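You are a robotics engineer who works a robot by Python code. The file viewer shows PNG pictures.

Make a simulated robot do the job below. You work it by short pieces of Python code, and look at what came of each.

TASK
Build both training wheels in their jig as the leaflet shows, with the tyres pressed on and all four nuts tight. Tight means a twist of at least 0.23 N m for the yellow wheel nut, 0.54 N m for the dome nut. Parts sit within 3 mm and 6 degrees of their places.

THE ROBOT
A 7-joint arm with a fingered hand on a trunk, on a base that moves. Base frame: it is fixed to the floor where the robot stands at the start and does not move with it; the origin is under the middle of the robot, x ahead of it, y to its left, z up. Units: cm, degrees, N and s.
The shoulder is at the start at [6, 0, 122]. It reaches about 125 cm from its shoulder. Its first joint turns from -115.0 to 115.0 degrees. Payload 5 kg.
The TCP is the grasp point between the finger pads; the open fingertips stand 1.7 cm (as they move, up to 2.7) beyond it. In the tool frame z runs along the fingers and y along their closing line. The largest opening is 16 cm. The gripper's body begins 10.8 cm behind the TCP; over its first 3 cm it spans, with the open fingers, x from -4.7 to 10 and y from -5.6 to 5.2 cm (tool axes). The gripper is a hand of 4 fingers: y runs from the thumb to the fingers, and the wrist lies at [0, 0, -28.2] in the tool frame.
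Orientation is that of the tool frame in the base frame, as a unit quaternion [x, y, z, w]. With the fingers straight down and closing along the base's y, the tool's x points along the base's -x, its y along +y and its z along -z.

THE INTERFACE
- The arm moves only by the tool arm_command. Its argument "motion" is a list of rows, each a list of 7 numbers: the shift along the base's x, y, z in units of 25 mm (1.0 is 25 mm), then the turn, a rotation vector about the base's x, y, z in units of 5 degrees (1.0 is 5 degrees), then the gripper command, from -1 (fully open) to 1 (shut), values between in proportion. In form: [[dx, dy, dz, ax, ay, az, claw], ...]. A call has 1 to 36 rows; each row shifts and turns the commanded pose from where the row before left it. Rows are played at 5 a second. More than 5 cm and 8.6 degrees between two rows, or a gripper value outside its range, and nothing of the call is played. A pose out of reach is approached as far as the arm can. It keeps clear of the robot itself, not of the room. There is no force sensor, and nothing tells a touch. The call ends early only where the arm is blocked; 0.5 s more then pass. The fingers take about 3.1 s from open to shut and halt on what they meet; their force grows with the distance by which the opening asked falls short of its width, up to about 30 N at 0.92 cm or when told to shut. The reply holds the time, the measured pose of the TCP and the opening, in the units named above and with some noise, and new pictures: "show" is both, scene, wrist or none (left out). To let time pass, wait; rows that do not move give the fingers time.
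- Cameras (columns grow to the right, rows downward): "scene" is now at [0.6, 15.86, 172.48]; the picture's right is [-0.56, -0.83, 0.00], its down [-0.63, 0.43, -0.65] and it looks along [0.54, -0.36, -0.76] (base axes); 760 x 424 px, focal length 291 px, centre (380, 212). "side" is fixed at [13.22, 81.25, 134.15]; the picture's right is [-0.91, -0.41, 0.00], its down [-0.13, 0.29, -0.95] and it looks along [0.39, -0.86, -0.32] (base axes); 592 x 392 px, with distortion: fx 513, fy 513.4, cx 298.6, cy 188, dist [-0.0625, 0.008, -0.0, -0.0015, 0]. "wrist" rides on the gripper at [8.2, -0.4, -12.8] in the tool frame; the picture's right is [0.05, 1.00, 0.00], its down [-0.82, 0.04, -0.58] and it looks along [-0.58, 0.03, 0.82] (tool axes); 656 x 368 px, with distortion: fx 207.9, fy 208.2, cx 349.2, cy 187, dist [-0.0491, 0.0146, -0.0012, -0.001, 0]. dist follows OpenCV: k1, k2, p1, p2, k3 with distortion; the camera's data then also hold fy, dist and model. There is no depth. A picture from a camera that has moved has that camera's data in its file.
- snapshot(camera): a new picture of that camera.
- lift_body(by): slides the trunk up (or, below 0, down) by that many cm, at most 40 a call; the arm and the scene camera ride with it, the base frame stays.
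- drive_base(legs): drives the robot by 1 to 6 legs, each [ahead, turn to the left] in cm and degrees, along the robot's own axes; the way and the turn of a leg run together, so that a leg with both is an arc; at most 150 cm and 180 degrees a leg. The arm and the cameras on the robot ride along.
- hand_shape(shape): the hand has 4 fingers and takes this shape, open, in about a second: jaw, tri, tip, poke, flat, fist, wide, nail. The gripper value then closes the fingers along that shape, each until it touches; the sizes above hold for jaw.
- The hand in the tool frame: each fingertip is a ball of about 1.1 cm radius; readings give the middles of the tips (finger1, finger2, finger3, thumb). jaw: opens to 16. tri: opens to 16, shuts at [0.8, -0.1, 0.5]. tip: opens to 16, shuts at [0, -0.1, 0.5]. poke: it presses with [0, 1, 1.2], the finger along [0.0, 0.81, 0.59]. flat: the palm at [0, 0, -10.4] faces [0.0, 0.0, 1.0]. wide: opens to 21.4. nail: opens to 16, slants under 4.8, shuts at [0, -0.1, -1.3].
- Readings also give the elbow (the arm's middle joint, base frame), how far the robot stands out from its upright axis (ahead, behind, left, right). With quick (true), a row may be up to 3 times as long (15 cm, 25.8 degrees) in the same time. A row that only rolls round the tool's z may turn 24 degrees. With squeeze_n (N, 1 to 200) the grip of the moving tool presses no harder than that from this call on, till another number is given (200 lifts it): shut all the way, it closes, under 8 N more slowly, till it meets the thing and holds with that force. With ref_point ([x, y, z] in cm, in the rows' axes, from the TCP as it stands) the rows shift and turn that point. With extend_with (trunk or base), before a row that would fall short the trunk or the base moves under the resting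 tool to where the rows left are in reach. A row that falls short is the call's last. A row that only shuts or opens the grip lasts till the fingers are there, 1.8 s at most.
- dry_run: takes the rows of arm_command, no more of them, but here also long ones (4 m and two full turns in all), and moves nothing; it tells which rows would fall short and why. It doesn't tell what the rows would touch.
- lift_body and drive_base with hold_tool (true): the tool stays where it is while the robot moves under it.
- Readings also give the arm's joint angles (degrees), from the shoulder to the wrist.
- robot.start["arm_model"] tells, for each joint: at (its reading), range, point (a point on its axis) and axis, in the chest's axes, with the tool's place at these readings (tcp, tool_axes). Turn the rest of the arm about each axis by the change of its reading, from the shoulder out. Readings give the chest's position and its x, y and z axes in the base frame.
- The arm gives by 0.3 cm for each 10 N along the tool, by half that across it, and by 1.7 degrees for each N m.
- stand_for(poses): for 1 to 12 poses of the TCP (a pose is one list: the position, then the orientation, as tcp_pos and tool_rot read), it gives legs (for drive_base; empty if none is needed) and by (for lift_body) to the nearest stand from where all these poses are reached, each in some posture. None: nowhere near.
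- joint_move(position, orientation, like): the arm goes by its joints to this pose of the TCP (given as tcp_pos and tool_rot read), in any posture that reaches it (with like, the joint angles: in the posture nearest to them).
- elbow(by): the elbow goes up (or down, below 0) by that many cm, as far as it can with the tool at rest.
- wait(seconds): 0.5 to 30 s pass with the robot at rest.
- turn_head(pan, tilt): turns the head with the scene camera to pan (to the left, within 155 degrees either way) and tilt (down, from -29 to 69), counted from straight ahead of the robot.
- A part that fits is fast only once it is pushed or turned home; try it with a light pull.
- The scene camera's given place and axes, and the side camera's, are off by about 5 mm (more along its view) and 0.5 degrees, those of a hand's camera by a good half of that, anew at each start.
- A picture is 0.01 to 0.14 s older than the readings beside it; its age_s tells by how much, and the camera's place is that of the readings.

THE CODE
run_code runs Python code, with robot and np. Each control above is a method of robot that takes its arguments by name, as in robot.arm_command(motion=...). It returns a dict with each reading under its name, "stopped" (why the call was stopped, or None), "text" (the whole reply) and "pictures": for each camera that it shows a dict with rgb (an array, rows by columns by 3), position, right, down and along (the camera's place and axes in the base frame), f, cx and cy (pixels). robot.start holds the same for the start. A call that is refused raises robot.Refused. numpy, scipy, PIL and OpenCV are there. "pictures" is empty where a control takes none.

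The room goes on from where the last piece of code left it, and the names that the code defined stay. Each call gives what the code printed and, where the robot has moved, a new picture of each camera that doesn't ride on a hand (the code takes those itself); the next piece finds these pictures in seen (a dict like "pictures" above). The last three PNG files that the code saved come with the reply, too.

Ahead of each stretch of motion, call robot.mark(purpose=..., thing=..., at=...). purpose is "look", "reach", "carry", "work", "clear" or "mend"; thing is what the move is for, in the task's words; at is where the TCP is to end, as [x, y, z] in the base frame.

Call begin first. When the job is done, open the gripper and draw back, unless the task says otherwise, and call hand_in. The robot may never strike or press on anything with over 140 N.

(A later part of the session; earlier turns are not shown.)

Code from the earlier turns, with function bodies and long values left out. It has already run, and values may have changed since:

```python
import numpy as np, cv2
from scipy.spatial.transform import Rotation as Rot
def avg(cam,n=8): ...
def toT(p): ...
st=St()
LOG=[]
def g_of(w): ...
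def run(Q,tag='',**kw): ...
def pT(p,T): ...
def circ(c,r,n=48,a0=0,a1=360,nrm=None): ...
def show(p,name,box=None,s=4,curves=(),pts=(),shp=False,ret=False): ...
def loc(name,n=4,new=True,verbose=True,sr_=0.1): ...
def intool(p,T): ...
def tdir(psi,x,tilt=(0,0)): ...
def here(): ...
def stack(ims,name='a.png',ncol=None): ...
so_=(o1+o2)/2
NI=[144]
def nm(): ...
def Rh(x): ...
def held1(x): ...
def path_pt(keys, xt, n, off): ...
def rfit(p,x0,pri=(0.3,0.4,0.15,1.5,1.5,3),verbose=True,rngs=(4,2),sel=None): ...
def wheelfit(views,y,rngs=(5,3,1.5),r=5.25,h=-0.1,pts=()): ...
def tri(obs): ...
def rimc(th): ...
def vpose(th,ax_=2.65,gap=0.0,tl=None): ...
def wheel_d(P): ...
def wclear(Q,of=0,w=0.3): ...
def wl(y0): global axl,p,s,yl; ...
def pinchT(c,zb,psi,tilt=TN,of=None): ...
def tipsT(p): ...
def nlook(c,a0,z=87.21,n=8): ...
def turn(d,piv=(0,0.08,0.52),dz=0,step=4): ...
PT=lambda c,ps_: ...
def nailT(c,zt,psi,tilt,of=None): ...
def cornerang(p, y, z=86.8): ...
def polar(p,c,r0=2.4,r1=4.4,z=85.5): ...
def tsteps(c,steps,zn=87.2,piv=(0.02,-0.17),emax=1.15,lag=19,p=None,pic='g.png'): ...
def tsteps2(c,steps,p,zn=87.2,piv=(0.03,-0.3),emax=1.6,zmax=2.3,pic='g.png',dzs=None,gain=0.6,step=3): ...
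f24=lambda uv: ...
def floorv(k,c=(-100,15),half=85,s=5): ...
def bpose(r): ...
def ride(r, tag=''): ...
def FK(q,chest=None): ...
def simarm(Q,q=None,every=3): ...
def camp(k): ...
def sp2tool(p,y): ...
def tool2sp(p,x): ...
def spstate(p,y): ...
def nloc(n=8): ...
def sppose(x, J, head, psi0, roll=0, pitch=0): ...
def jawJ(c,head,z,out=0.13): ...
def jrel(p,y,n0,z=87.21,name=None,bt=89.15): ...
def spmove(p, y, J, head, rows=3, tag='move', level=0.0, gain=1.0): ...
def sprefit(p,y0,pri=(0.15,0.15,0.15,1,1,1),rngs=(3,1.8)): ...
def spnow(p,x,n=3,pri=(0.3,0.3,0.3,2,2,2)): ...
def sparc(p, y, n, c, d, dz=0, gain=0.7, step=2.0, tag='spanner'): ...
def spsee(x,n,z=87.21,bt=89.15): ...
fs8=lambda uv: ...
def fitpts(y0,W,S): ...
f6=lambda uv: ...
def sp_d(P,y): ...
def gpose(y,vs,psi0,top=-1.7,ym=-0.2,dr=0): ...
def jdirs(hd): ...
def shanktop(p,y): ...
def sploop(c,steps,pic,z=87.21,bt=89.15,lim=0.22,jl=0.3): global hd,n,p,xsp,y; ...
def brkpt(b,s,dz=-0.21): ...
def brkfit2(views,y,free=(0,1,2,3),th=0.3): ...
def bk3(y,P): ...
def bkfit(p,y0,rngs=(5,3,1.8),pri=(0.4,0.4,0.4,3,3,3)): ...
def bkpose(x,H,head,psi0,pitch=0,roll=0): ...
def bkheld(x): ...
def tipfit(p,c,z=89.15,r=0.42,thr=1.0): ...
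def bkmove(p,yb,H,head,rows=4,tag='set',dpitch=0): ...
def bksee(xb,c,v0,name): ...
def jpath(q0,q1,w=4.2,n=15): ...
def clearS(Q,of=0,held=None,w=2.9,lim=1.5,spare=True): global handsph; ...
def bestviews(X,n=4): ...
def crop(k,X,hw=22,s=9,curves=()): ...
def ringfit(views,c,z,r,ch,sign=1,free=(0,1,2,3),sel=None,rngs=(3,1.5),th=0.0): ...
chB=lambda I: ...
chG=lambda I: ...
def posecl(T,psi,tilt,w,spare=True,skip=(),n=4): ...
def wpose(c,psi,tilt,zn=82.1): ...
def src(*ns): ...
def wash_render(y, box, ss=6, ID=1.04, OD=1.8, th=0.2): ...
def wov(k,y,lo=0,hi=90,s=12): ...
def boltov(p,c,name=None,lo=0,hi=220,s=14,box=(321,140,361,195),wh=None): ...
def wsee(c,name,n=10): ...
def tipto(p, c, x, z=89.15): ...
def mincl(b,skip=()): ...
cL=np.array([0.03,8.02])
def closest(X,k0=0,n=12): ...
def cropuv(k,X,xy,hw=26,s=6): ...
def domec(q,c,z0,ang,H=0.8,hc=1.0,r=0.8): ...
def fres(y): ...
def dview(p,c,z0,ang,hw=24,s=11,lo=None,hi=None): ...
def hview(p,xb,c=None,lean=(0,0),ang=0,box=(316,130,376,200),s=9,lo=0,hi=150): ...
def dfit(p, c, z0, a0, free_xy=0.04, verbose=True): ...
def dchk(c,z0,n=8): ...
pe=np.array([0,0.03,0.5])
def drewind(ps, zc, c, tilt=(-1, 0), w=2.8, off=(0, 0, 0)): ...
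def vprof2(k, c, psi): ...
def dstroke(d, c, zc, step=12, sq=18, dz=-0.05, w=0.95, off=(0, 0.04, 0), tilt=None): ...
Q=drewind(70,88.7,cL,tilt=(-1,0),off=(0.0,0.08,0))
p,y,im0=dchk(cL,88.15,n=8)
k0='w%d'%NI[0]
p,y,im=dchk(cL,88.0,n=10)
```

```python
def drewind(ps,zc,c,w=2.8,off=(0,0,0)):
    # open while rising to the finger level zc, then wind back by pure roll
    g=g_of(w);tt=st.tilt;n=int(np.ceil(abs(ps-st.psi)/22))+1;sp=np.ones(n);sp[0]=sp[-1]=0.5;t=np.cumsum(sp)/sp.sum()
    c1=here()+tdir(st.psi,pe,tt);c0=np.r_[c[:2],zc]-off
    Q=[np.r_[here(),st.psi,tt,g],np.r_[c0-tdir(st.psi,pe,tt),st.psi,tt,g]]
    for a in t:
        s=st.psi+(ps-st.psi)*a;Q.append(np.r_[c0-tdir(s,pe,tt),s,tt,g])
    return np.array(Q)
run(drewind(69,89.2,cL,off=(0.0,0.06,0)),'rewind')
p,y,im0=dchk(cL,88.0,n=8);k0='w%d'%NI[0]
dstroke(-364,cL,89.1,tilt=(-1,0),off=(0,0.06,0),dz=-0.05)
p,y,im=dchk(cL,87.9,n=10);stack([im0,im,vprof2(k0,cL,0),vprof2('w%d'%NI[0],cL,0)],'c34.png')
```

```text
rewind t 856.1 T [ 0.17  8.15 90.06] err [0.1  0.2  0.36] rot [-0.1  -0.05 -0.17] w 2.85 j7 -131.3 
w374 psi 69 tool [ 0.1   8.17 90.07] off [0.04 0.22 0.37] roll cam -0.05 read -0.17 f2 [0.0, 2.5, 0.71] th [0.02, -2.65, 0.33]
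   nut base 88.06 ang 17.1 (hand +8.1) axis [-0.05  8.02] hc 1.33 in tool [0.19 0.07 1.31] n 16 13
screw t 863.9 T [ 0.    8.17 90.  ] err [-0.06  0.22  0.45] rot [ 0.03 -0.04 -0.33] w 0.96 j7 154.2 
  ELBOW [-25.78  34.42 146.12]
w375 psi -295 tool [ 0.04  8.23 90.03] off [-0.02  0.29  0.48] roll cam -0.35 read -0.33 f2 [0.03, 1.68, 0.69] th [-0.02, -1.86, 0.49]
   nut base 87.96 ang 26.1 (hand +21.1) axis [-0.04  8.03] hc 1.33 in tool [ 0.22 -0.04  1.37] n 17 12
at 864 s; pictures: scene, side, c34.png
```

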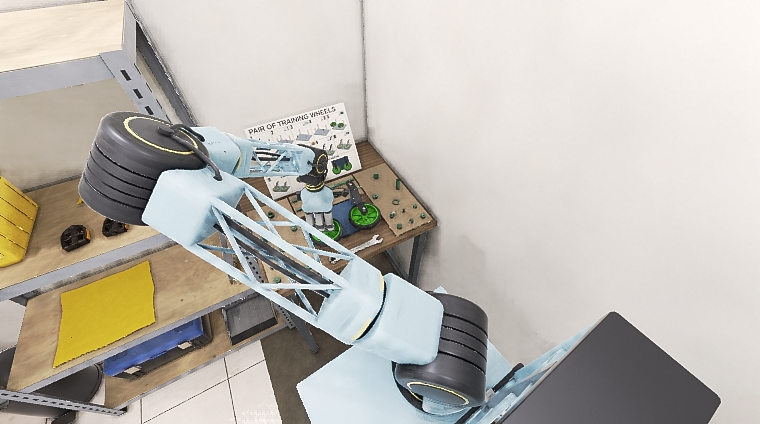

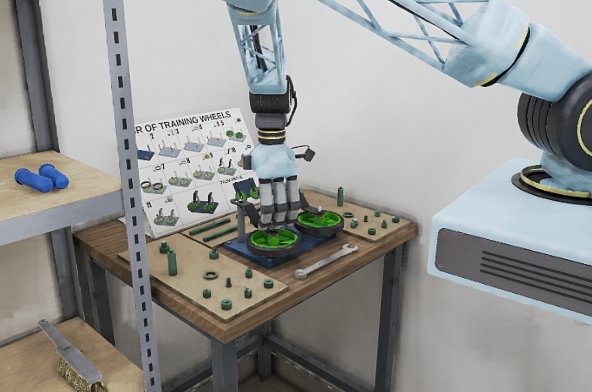

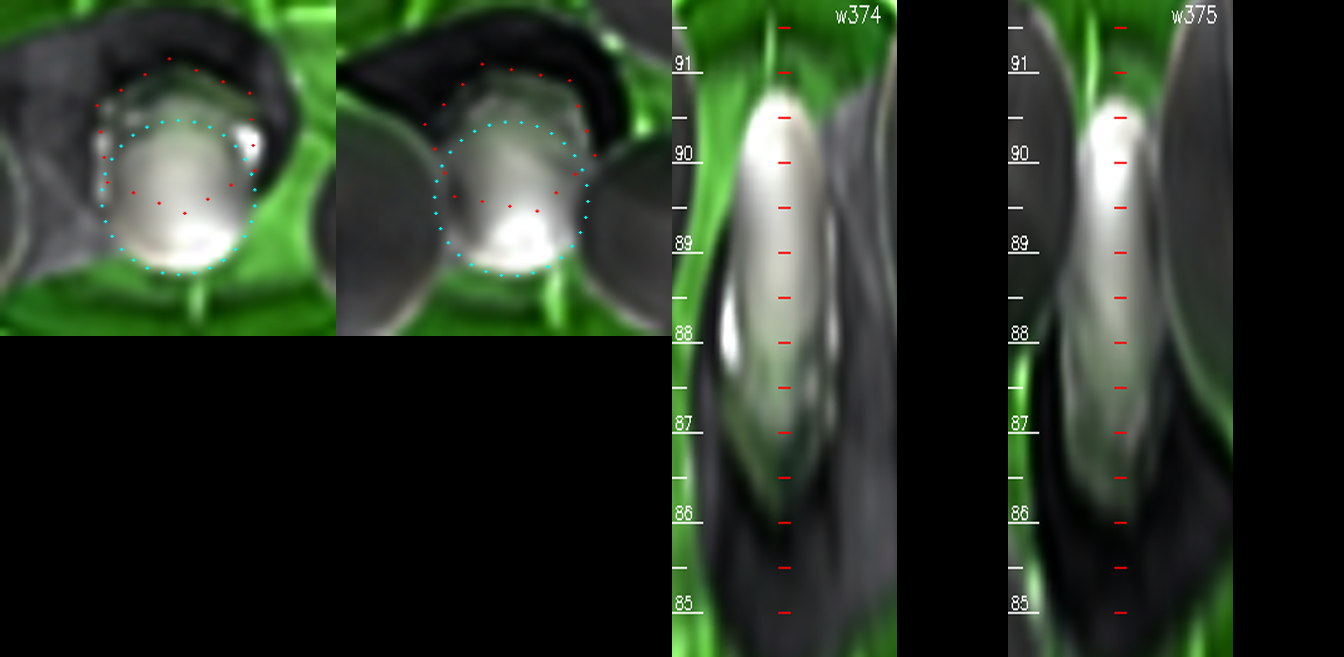

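```python
print(st.last['text'][:1500])
for tag,P,R,g,r in LOG[-32:]:
    print(tag,r['t'],(toT(np.array(r['tcp_pos']))-toT(P)).round(2),'z %.2f'%r['tcp_pos'][2],{k:r[k] for k in r if 'chest' in k and 'ax' not in k})
```

```text
t: 863.9
tcp_pos: [62.08, -14.27, 90.0]
tool_rot: [-0.392, 0.92, 0.008, -0.003]
width: 0.96
shape: jaw
fingertips: [[3.08, 1.47, 0.65], [0.03, 1.68, 0.69], [-3.03, 1.4, 0.61], [-0.02, -1.86, 0.49]]
joint angles: [-40.1, 58.1, -57.7, 114.3, 67.3, 51.7, 154.2]
elbow: [45.97, 18.81, 146.12]
joints allow a turn about the tool's z of: [20.0, -360.0]
trunk travel left (down, up): [-57.3, 41.7]
robot x, y, heading: [-0.32, 3.19, -13.1]
stands out: [72.1, 31.0, 35.0, 35.0]
chest position: [-0.44, 3.3, 121.59]
chest axes: [[0.9736, -0.2284, -0.0001], [0.2284, 0.9736, -0.0002], [0.0002, 0.0002, 1.0]]
head pan, tilt: [-34.1, 49.6]
down 778.0 [-0.01  0.08  0.01] z 88.99 {'chest position': [-0.35, 3.58, 121.88]}
on 779.3 [0.19 0.02 0.07] z 88.27 {'chest position': [-0.35, 3.58, 121.88]}
grip 781.1 [0.2  0.04 0.08] z 88.28 {'chest position': [-0.35, 3.58, 121.88]}
up 782.2 [ 0.11  0.06 -0.13] z 91.07 {'chest position': [-0.35, 3.58, 121.87]}
reach 785.7 [-0.19 -0.08  0.24] z 83.95 {'chest position': [-0.36, 3.59, 121.88]}
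down 786.9 [ 0.06 -0.07  0.15] z 81.85 {'chest position': [-0.34, 3.6, 121.88]}
centre 787.3 [-0.05 -0.03  0.11] z 81.81 {'chest position': [-0.35, 3.6, 121.88]}
grip 789.4 [ 0.11 -0.03  0.15] z 81.85 {'chest position': [-0.36, 3.6, 121.88]}
lift 791.2 [-0.    0.2   0.07] z 84.97 {'chest position': [-0.34, 3.6, 121.88]}
carry 794.0 [-0.03 -0.04  0.23] z 89.86 {'chest position': [-0.34, 3.59, 121.87]}
down 795.1 [ 0.2  -0.04  0.15] z 89.01 {'chest position': [-0.33, 3.59, 121.87]}
on 796.5 [0.04 0.06 0.12] z 88.30 {'chest position': [-0.35, 3.58, 121.87]}
grip 798.4 [0.02 0.08 0.11] z 88.29 {'chest position': [-0.34, 3.59, 121.87]}
up 799.4 [0.01 0.13 0.16] z 91.34 {'chest position': [-0.36, 3.59, 121.87]}
reach 803.6 [ 0.14  0.15 -0.19] z 85.56 {'chest position': [-0.35, 3.59, 121.88]}
down 804.9 [ 0.    0.13 -0.14] z 83.28 {'chest position': [-0.34, 3.59, 121.88]}
centre 805.6 [-0.03  0.12 -0.14] z 83.27 {'chest position': [-0.35, 3.58, 121.88]}
grip 807.3 [ 0.03  0.07 -0.05] z 83.36 {'chest position': [-0.33, 3.58, 121.88]}
lift 808.8 [-0.08  0.14  0.13] z 86.54 {'chest position': [-0.34, 3.59, 121.88]}
carry 811.1 [-0.14  0.06 -0.02] z 91.15 {'chest position': [-0.36, 3.59, 121.88]}
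down 812.0 [ 0.04 -0.04  0.03] z 90.49 {'chest position': [-0.35, 3.58, 121.88]}
on 813.5 [0.08 0.22 0.02] z 89.68 {'chest position': [-0.33, 3.58, 121.87]}
on 814.3 [0.09 0.18 0.25] z 89.53 {'chest position': [-0.37, 3.59, 121.89]}
screw 816.5 [0.01 0.17 0.11] z 89.36 {'chest position': [-0.35, 3.6, 121.88]}
screw 819.5 [-0.01  0.04  0.27] z 89.46 {'chest position': [-0.37, 3.62, 121.61]}
screw 822.8 [-0.07 -0.02  0.29] z 89.42 {'chest position': [-0.29, 3.38, 121.77]}
rewind 828.5 [-0.06  0.11  0.23] z 89.68 {'chest position': [-0.24, 3.49, 121.58]}
screw 836.6 [-0.03  0.21  0.28] z 89.51 {'chest position': [-0.22, 3.51, 121.61]}
rewind 842.2 [0.01 0.01 0.4 ] z 89.60 {'chest position': [-0.33, 3.51, 121.76]}
screw 850.5 [0.03 0.04 0.41] z 89.50 {'chest position': [-0.33, 3.55, 121.77]}
rewind 856.1 [0.1  0.2  0.36] z 90.06 {'chest position': [-0.32, 3.55, 121.78]}
screw 863.9 [-0.06  0.22  0.45] z 90.00 {'chest position': [-0.44, 3.3, 121.59]}
at 864 s; pictures: none, as the robot has not moved
```

```python
run(drewind(80,88.95,cL,off=(0.0,0.2,0.42)),'rewind')
p,y,im0=dchk(cL,87.9,n=14);k0='w%d'%NI[0]
stack([im0]+[vprof2(k,cL,0) for k in('w370','w372','w374',k0)],'c35.png')
def domeedge(k,c):
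    q=camp(k);C=toT(q['position']);d=C[:2]-c;d/=np.linalg.norm(d);s=np.array([-d[1],d[0]]);zs=np.arange(89.8,92,0.02)
    P=np.array([[[c[0]+a*s[0],c[1]+a*s[1],z] for a in np.linspace(-.25,.25,7)] for z in zs]);uv=pT(q,P.reshape(-1,3)).reshape(len(zs),-1,2).astype(np.float32)
    A=np.median(cv2.remap(np.ascontiguousarray(q['rgb'][...,2].astype(np.float32)),uv[...,0],uv[...,1],cv2.INTER_CUBIC),1);g=-np.gradient(A);w=np.clip(g-0.5*g.max(),0,None);return (w*zs).sum()/w.sum()
print([(k,round(domeedge(k,cL),2)) for k in ['w%d'%i for i in range(365,NI[0]+1)]])
```

```text
rewind t 869.8 T [ 0.11  7.98 89.4 ] err [0.04 0.17 0.37] rot [-0.08 -0.    0.11] w 2.95 j7 -140.5 
w376 psi 80 tool [ 0.03  7.9  89.47] off [-0.03  0.08  0.44] roll cam 0.15 read 0.11 f2 [-0.02, 2.56, 0.6] th [-0.04, -2.71, 0.37]
   nut base 87.92 ang 53.6 (hand -26.4) axis [-0.03  8.03] hc 1.29 in tool [-0.12  0.07  0.85] n 17 15
[('w365', np.float64(91.27)), ('w366', np.float64(91.26)), ('w367', np.float64(91.02)), ('w368', np.float64(91.06)), ('w369', np.float64(91.05)), ('w370', np.float64(91.01)), ('w371', np.float64(90.83)), ('w372', np.float64(90.96)), ('w373', np.float64(90.74)), ('w374', np.float64(90.79)), ('w375', np.float64(90.7)), ('w376', np.float64(90.55))]
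at 870 s; pictures: scene, side, c35.png
```

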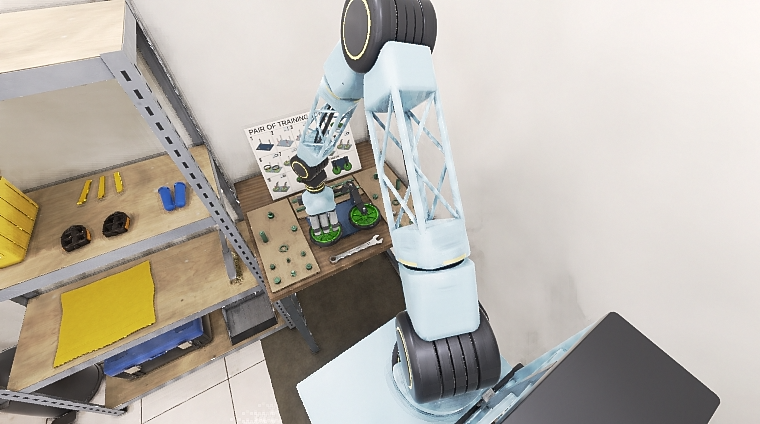

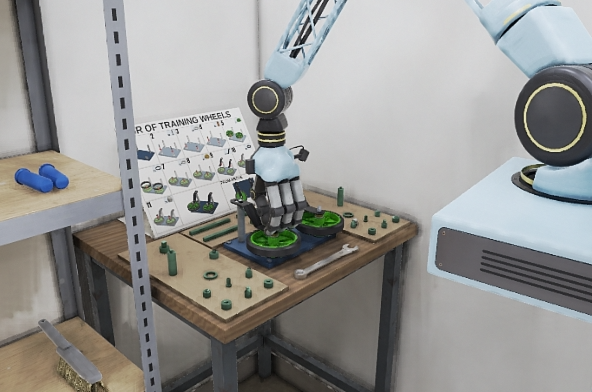

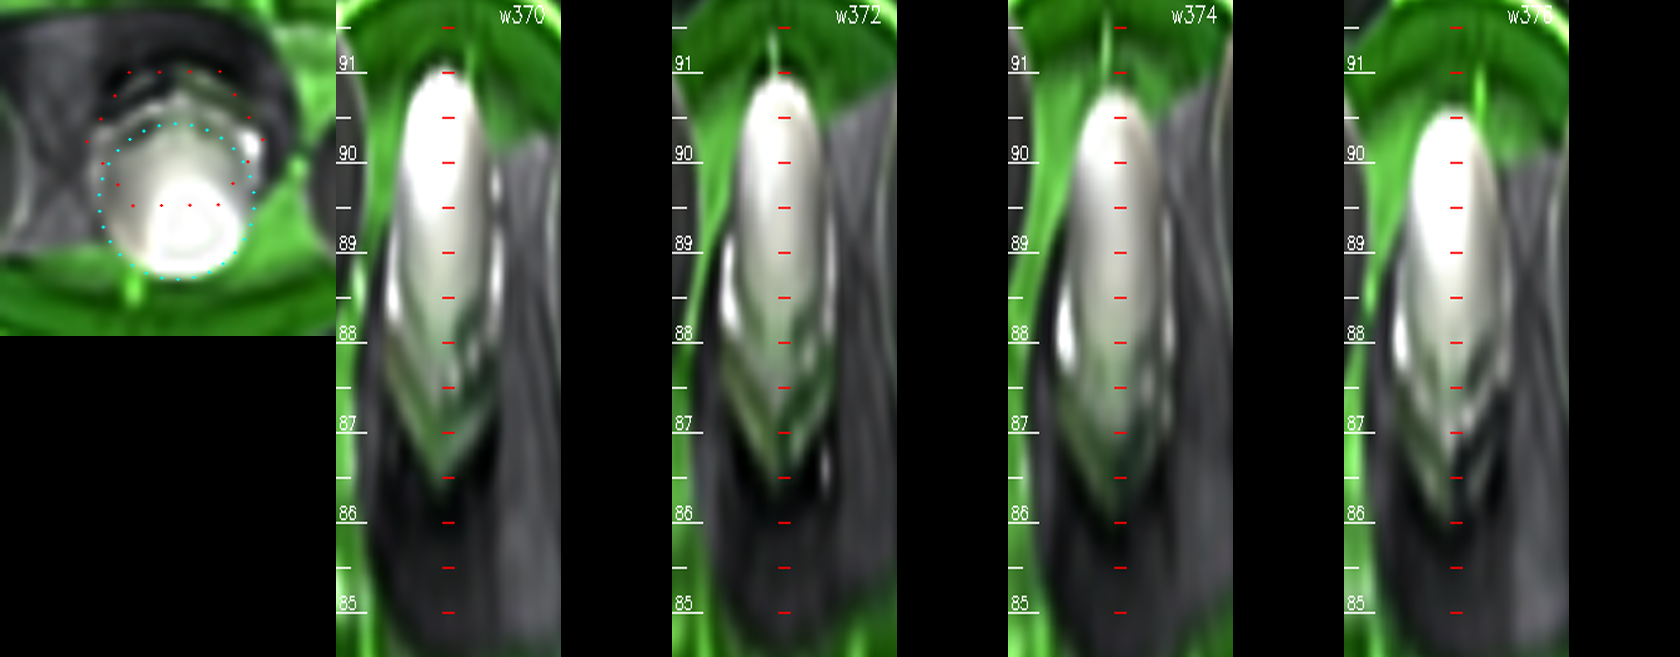

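```python
ims=[]
for i,d in enumerate((-130,-120,-120)):
    dstroke(d,cL,88.85,off=(0,0.1,0.42),dz=-0.02)
    p,y,im=dchk(cL,87.8,n=8);ims.append(im);print('   dome edge %.2f'%domeedge('w%d'%NI[0],cL))
    if p['roll']>0.3 or abs(intool(p,[*cL,88.7])[0])>0.3: break
stack(ims,'c36.png')
```

```text
screw t 874.0 T [-0.09  8.02 89.43] err [-0.09  0.13  0.52] rot [ 0.26  0.16 -0.19] w 1.14 j7 -48.2 
w377 psi -50 tool [ 0.07  7.91 89.45] off [0.07 0.01 0.54] roll cam -0.13 read -0.19 f2 [-0.05, 1.77, 0.65] th [0.09, -1.81, 0.44]
   nut base 87.98 ang 23.3 (hand +13.3) axis [0.01 8.03] hc 1.40 in tool [0.13 0.02 0.77] n 18 15
   dome edge 90.69
screw t 876.6 T [-0.09  8.03 89.38] err [-0.11  0.07  0.49] rot [ 0.21 -0.03 -0.43] w 0.98 j7 43.0 
  ELBOW [-24.63  23.51 153.76]
w378 psi -170 tool [-0.06  7.88 89.4 ] off [-0.08 -0.08  0.51] roll cam -0.30 read -0.43 f2 [-0.03, 1.51, 0.76] th [-0.02, -1.55, 0.43]
   nut base 87.69 ang 23.7 (hand +13.7) axis [0.07 7.94] hc 1.38 in tool [ 0.14 -0.05  1.01] n 16 10
   dome edge 90.40
screw t 879.3 T [ 0.08  7.9  89.5 ] err [ 0.02 -0.01  0.63] rot [-0.26 -0.37 -0.3 ] w 0.93 j7 148.8 
  ELBOW [-25.31  33.91 145.97]
w379 psi -290 tool [-0.03  7.87 89.43] off [-0.1  -0.04  0.56] roll cam -0.20 read -0.30 f2 [0.04, 1.54, 0.72] th [-0.05, -1.75, 0.35]
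   nut base 87.74 ang 25.8 (hand +15.8) axis [0. 8.] hc 1.38 in tool [-0.14 -0.    0.99] n 15 15
   dome edge 90.43
at 879 s; pictures: scene, side, c36.png
```

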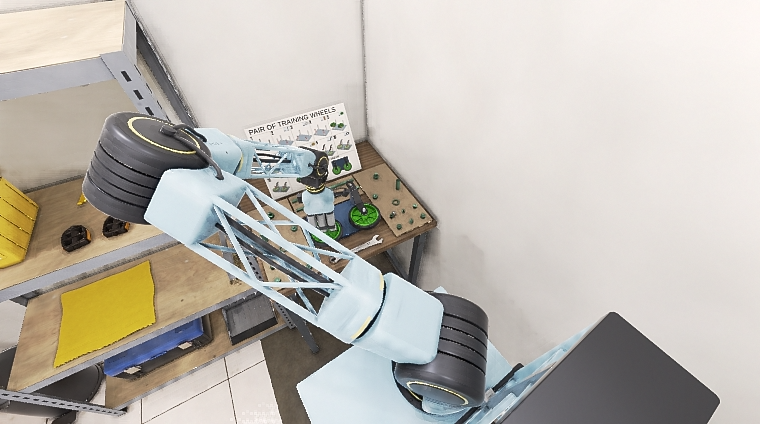

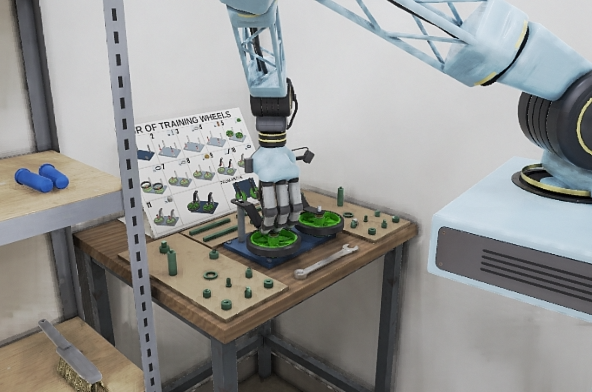

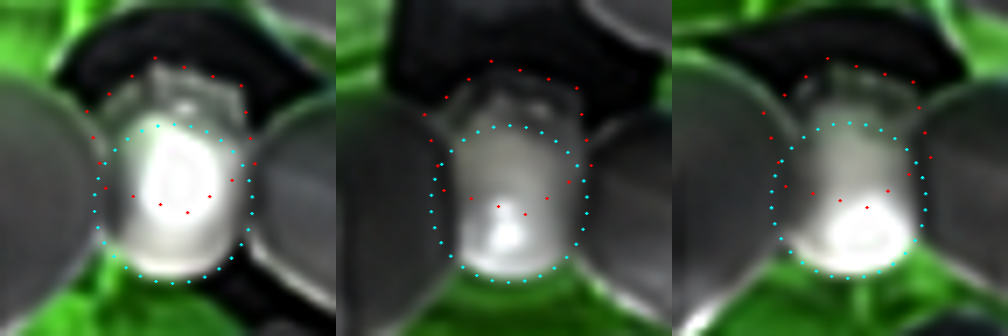

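```python
run(drewind(83,88.92,cL,off=(-0.05,0.0,0.55)),'rewind')
p,y,im=dchk(cL,87.7,n=12);ims=[im];print('   dome edge %.2f'%domeedge('w%d'%NI[0],cL));of=st.off.copy()
for i,d in enumerate((-90,-70,-70,-70,-70)):
    dstroke(d,cL,88.82,off=(of[0]*.6,of[1]*.6,of[2]),dz=-0.0,step=10)
    p,y,im=dchk(cL,87.6,n=8);ims.append(im);print('   dome edge %.2f'%domeedge('w%d'%NI[0],cL))
    rel=(y[1]-st.psi+30)%60-30
    if i==0: rel0=rel
    if p['roll']>0.25 or abs(intool(p,[*cL,88.7])[0])>0.3 or abs(rel-rel0)>10: break
stack(ims,'c37.png',3)
```

```text
rewind t 884.9 T [ 0.06  8.29 89.24] err [-0.06  0.27  0.37] rot [-0.24  0.14 -0.31] w 2.85 j7 -143.0 
  settled after 2
w380 psi 83 tool [-0.01  8.15 89.37] off [-0.12  0.14  0.51] roll cam -0.18 read -0.31 f2 [-0.06, 2.52, 0.58] th [-0.01, -2.71, 0.42]
   nut base 85.96 ang 23.0 (hand -0.0) axis [0.03 8.02] hc 1.18 in tool [ 0.13 -0.1   2.71] n 0 4
   dome edge 91.59
screw t 889.0 T [ 0.04  7.9  89.46] err [-0.06  0.01  0.65] rot [ 0.15  0.24 -0.49] w 0.94 j7 -79.7 
w381 psi -7 tool [ 0.15  7.87 89.39] off [ 0.05 -0.03  0.57] roll cam -0.44 read -0.49 f2 [-0.01, 1.5, 0.63] th [-0.06, -1.58, 0.37]
   nut base 87.60 ang 53.0 (hand +0.0) axis [0.03 8.02] hc 1.18 in tool [0.14 0.11 1.09] n 0 0
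   dome edge 91.02
screw t 891.2 T [ 0.25  8.15 89.63] err [0.18 0.23 0.82] rot [ 0.02 -0.47 -0.32] w 0.97 j7 -29.0 
w382 psi -77 tool [ 0.41  7.97 89.69] off [0.34 0.04 0.88] roll cam -0.22 read -0.32 f2 [-0.07, 1.24, 0.52] th [-0.06, -1.58, 0.37]
   nut base 86.39 ang 29.3 (hand -13.7) axis [0.03 8.02] hc 1.18 in tool [ 0.14 -0.43  2.59] n 1 2
   dome edge 91.85
at 891 s; pictures: scene, side, c37.png
```

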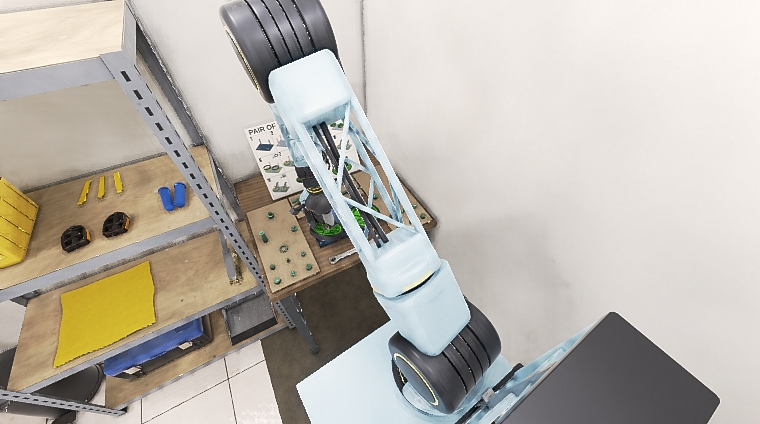

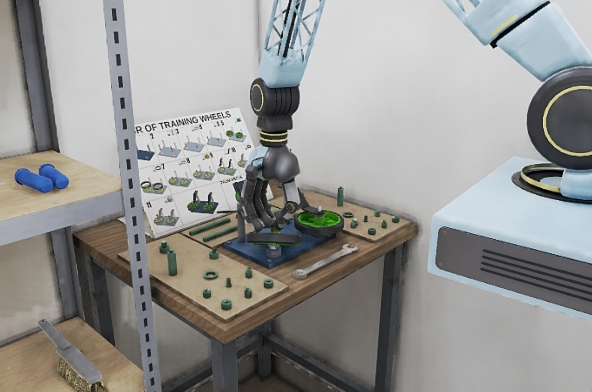

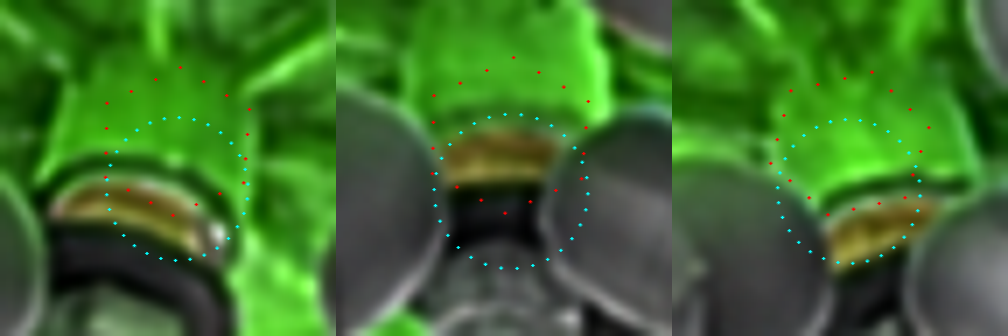

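```python
ps_=avg('side',12);show(ps_,'c38.png',(215,150,365,285),s=7,shp=True)
stack([show(camp(k),'',(171,0,511,300),s=2,ret=True,shp=True) for k in('w379','w380','w381','w382')],'c39.png',2)
print(st.last['fingertips'])
```

```text
[[2.97, 1.67, 0.8], [-0.07, 1.24, 0.52], [-3.03, 2.44, 0.95], [-0.06, -1.58, 0.37]]
at 891 s; pictures: c38.png, c39.png
```

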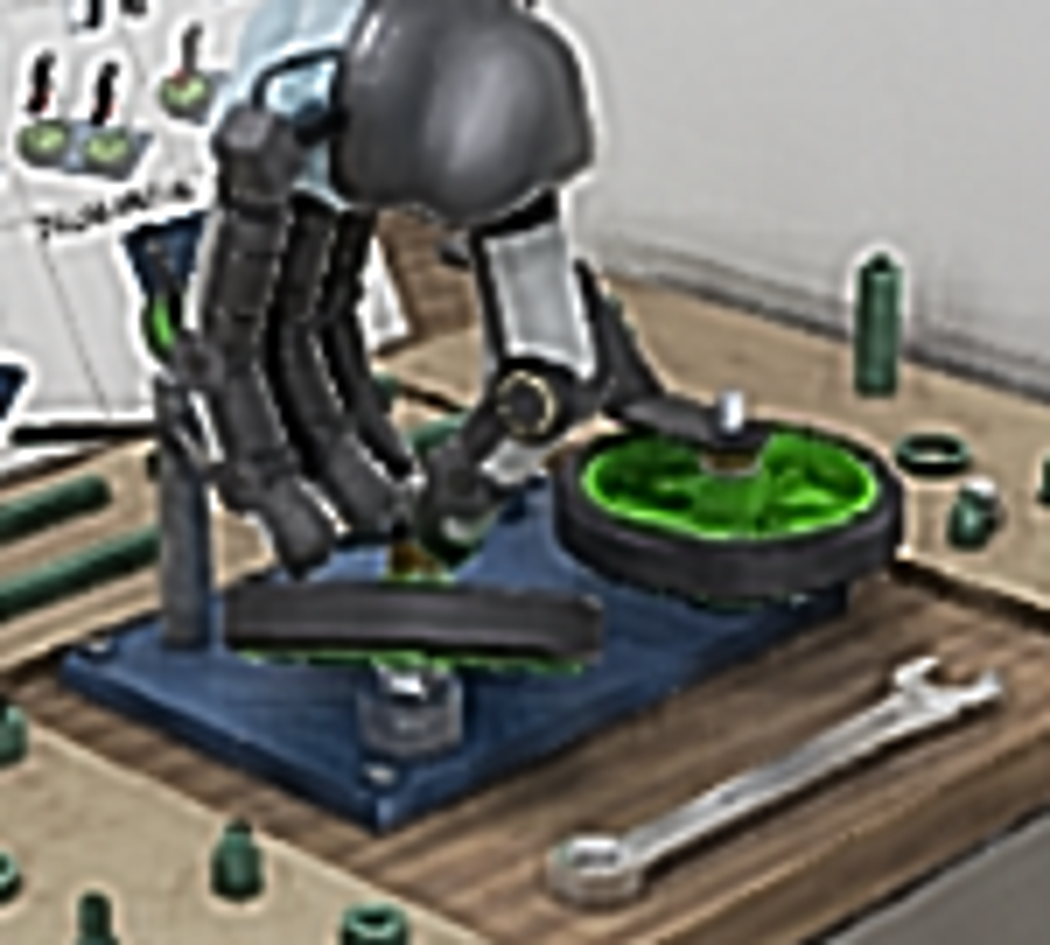

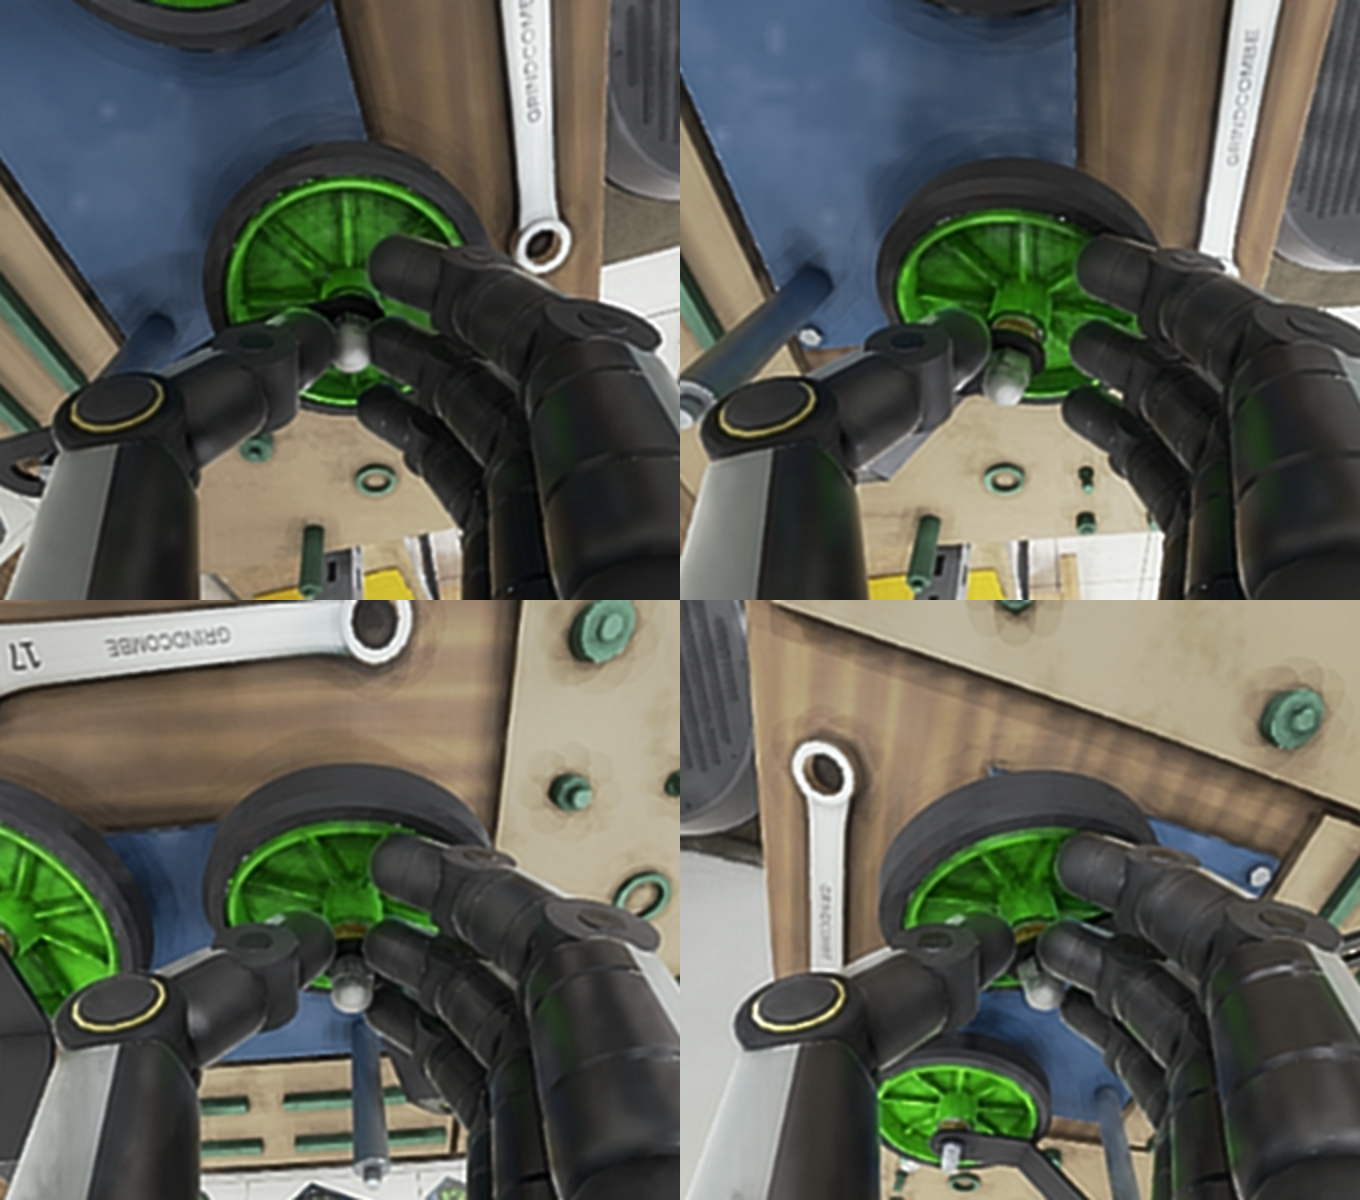

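```python
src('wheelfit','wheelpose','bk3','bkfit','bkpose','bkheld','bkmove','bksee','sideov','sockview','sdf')
p=loc(nm(),n=16);show(p,'c40.png',(200,40,500,300),s=4,shp=True)
```

```text
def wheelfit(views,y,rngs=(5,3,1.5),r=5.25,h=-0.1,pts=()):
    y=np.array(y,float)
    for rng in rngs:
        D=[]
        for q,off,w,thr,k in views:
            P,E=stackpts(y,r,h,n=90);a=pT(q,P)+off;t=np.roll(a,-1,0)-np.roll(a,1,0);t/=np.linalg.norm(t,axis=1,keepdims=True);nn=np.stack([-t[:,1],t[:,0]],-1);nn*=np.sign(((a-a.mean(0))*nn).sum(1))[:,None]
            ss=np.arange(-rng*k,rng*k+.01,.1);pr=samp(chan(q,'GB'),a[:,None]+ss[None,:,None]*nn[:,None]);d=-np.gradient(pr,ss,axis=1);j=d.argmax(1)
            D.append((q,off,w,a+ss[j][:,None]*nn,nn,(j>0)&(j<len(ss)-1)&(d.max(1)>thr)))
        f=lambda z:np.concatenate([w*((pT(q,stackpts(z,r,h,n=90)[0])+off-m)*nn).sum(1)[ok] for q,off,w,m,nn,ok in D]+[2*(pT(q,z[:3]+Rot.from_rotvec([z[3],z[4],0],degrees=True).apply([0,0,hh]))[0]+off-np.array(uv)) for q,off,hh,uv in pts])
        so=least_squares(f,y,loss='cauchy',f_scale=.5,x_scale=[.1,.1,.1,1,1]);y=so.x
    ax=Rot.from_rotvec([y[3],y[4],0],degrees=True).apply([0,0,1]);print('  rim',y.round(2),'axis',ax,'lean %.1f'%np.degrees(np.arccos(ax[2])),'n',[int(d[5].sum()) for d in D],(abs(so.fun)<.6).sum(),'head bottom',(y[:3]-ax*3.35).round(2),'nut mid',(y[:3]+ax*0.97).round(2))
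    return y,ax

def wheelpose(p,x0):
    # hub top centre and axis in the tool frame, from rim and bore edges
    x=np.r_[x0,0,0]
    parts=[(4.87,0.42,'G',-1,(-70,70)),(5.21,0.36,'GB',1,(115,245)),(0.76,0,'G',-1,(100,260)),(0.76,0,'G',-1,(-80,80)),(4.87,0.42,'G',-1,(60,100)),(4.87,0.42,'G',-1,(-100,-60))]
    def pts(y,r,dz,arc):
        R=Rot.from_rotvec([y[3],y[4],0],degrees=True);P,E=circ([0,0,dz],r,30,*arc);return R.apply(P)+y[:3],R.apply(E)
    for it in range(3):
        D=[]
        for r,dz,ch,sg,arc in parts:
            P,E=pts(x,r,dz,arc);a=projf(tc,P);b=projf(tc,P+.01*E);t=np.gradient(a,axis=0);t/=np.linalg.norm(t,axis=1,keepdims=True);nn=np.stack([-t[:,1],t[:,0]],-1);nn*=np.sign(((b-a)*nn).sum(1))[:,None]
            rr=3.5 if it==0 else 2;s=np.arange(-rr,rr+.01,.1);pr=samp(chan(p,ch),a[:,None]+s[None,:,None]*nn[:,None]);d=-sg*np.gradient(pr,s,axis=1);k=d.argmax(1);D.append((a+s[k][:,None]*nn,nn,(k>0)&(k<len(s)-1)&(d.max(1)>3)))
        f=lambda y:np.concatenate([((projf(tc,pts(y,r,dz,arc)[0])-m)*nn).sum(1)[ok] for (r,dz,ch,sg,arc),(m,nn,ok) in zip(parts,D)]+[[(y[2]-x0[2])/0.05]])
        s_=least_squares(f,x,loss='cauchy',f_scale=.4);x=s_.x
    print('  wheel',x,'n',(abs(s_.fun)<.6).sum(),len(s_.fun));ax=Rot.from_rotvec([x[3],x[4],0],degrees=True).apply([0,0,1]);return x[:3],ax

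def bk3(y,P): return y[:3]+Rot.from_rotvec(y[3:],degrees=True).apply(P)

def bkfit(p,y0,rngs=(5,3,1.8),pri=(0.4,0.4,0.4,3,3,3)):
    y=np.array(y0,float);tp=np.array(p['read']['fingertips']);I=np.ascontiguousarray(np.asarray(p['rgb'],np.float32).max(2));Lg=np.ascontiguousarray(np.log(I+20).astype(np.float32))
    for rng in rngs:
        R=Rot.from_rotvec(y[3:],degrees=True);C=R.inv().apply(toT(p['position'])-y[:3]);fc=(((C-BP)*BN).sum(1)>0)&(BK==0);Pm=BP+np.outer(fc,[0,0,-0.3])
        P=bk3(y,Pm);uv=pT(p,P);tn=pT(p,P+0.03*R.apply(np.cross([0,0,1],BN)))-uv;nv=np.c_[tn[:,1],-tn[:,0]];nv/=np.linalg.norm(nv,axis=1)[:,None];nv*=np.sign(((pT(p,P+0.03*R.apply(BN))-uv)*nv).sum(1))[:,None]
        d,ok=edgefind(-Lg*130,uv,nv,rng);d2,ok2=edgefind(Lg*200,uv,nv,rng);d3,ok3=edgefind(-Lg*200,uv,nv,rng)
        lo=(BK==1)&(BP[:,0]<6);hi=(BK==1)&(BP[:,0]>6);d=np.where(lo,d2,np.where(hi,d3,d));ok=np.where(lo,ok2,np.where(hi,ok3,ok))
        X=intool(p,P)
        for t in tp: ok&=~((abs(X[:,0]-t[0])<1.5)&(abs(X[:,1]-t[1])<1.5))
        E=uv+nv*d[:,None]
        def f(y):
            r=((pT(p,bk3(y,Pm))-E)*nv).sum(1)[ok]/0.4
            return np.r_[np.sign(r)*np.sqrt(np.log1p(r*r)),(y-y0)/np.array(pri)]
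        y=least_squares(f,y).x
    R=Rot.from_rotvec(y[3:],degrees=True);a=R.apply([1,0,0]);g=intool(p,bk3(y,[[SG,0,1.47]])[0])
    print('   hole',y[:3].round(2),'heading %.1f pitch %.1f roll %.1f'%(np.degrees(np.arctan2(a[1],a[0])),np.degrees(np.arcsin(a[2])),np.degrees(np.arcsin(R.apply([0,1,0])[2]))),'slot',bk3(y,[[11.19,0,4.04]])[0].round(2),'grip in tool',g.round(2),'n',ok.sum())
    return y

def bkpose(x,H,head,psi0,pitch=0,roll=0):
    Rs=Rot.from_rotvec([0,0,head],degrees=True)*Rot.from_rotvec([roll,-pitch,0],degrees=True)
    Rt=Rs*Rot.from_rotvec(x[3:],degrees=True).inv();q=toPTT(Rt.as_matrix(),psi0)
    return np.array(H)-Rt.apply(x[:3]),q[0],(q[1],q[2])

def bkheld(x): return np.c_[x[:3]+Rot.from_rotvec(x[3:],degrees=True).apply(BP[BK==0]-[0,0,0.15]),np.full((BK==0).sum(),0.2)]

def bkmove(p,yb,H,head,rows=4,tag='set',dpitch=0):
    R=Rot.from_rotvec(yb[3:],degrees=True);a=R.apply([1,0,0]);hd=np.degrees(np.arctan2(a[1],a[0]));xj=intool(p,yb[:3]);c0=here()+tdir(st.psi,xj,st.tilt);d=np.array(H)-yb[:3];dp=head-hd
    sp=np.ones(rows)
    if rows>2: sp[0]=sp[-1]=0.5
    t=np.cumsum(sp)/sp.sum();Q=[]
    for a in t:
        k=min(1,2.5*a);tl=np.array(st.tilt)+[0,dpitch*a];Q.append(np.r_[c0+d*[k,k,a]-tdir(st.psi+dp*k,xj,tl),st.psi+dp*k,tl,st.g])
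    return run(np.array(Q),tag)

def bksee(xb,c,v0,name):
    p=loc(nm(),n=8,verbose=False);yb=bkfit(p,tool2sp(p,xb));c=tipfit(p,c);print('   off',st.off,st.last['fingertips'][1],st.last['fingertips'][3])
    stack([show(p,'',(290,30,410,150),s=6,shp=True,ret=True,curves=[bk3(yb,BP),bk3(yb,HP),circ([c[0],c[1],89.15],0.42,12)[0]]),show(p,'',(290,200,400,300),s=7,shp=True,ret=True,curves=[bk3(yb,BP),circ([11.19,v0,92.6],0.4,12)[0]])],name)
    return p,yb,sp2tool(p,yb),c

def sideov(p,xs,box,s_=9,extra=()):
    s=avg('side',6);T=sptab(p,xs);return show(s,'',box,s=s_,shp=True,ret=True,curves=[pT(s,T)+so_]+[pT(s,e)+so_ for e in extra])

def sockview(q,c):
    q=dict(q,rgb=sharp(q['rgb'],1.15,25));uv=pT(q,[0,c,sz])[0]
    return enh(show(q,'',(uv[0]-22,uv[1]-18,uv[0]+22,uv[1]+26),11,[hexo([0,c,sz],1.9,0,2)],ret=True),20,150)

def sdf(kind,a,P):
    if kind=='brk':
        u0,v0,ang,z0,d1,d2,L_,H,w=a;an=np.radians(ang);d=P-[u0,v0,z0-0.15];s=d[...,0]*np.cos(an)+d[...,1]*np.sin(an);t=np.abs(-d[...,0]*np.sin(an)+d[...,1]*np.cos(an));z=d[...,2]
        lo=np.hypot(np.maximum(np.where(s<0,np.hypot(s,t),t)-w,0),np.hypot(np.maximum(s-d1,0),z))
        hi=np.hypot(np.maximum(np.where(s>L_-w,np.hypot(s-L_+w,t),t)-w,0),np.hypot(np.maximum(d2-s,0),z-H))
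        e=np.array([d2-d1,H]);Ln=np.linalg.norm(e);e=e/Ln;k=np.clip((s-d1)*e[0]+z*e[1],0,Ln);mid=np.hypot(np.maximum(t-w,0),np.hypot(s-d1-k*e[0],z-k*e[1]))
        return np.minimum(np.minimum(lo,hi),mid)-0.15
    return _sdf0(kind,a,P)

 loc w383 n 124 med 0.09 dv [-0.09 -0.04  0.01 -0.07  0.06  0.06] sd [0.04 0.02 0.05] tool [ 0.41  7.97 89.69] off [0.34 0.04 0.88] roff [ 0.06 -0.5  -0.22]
at 891 s; pictures: c40.png
```

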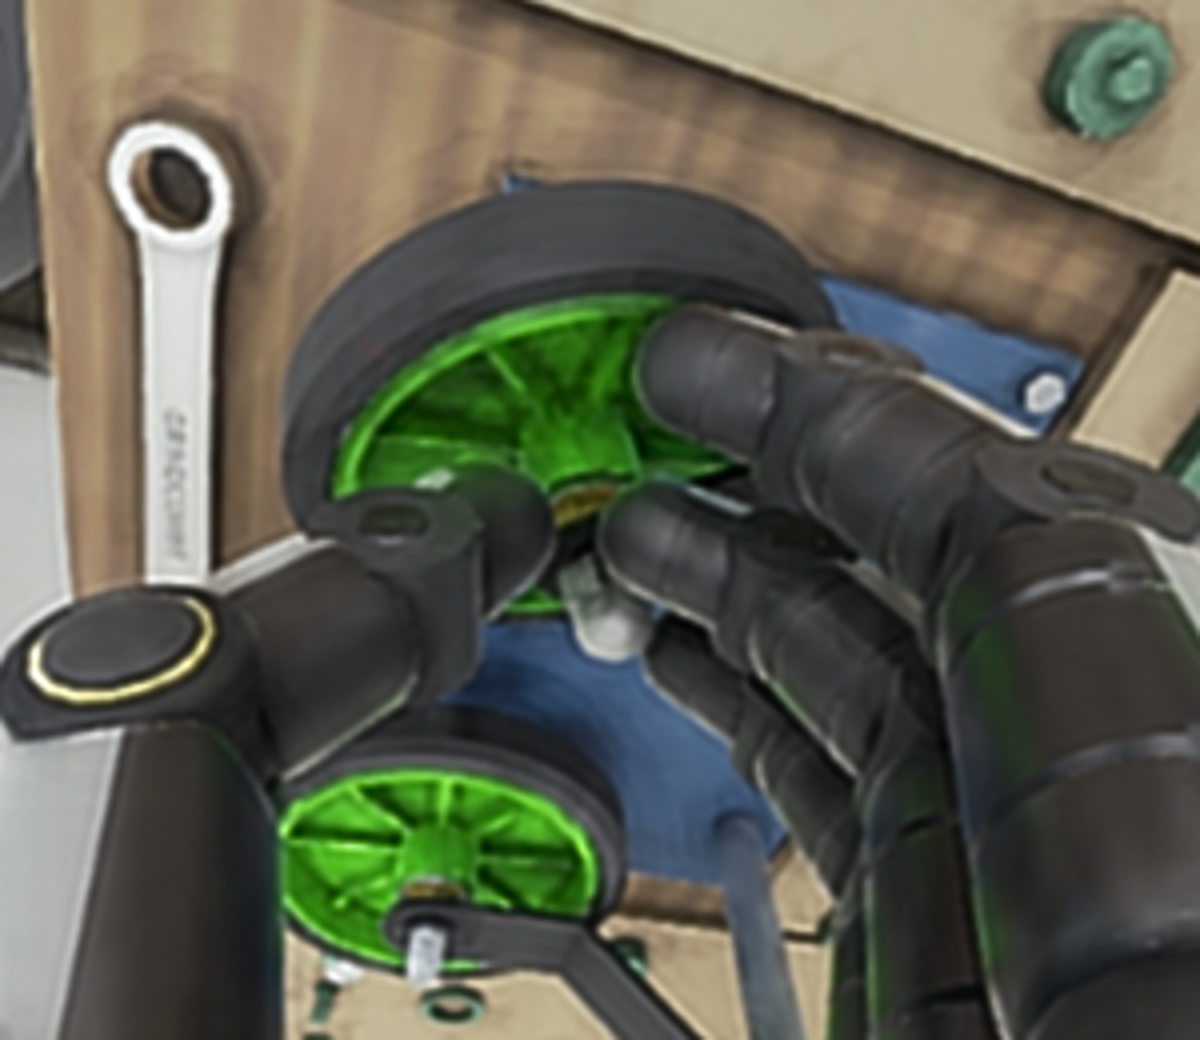

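```python
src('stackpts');print(so_)
res={}
for k,y0 in(('w379',[0,8,85.8,0,0]),('w380',[0.5,9,85.7,-16,8]),('w381',[1,8,85.7,0,18]),('w383',[0.7,7,85.7,20,14])):
    q=camp(k);res[k]=wheelfit([(q,np.zeros(2),1,2,1)],y0,rngs=(9,6,3,1.5))[0]
def wcurves(y):
    Rw=Rot.from_rotvec([y[3],y[4],0],degrees=True);f=lambda P:y[:3]+Rw.apply(P)
    return [f(circ([0,0,-0.1],5.25,60)[0]),f(circ([0,0,-1.0],6.3,60)[0]),f(np.array([[0,0,z] for z in np.arange(-3.35,3.8,0.25)])),f(circ([0,0,1.7],1.5,24)[0]),f(circ([0,0,3.3],0.8,16)[0])]
ims=[show(camp(k),'',(241,60,441,230),s=3,ret=True,curves=wcurves(res[k])) for k in res]
stack(ims,'c41.png',2)
show(ps_,'c42.png',(225,190,325,270),s=10,curves=[pT(ps_,c)+so_ for c in wcurves(res['w383'])])
```

```text
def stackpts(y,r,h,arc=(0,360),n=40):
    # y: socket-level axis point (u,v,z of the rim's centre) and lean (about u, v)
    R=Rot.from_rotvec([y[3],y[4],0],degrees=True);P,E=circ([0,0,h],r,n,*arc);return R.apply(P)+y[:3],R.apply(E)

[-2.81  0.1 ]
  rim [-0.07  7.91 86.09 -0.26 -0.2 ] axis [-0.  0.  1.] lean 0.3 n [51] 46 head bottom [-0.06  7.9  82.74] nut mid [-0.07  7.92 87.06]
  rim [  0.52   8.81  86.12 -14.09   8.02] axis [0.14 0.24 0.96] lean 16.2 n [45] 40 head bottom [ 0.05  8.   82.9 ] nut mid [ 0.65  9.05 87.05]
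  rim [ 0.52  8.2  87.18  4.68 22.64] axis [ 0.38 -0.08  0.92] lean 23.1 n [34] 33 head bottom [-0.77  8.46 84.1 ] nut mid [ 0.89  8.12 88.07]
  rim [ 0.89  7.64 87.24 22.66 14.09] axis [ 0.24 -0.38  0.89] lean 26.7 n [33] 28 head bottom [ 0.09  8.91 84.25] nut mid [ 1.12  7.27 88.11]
at 891 s; pictures: c41.png, c42.png
```

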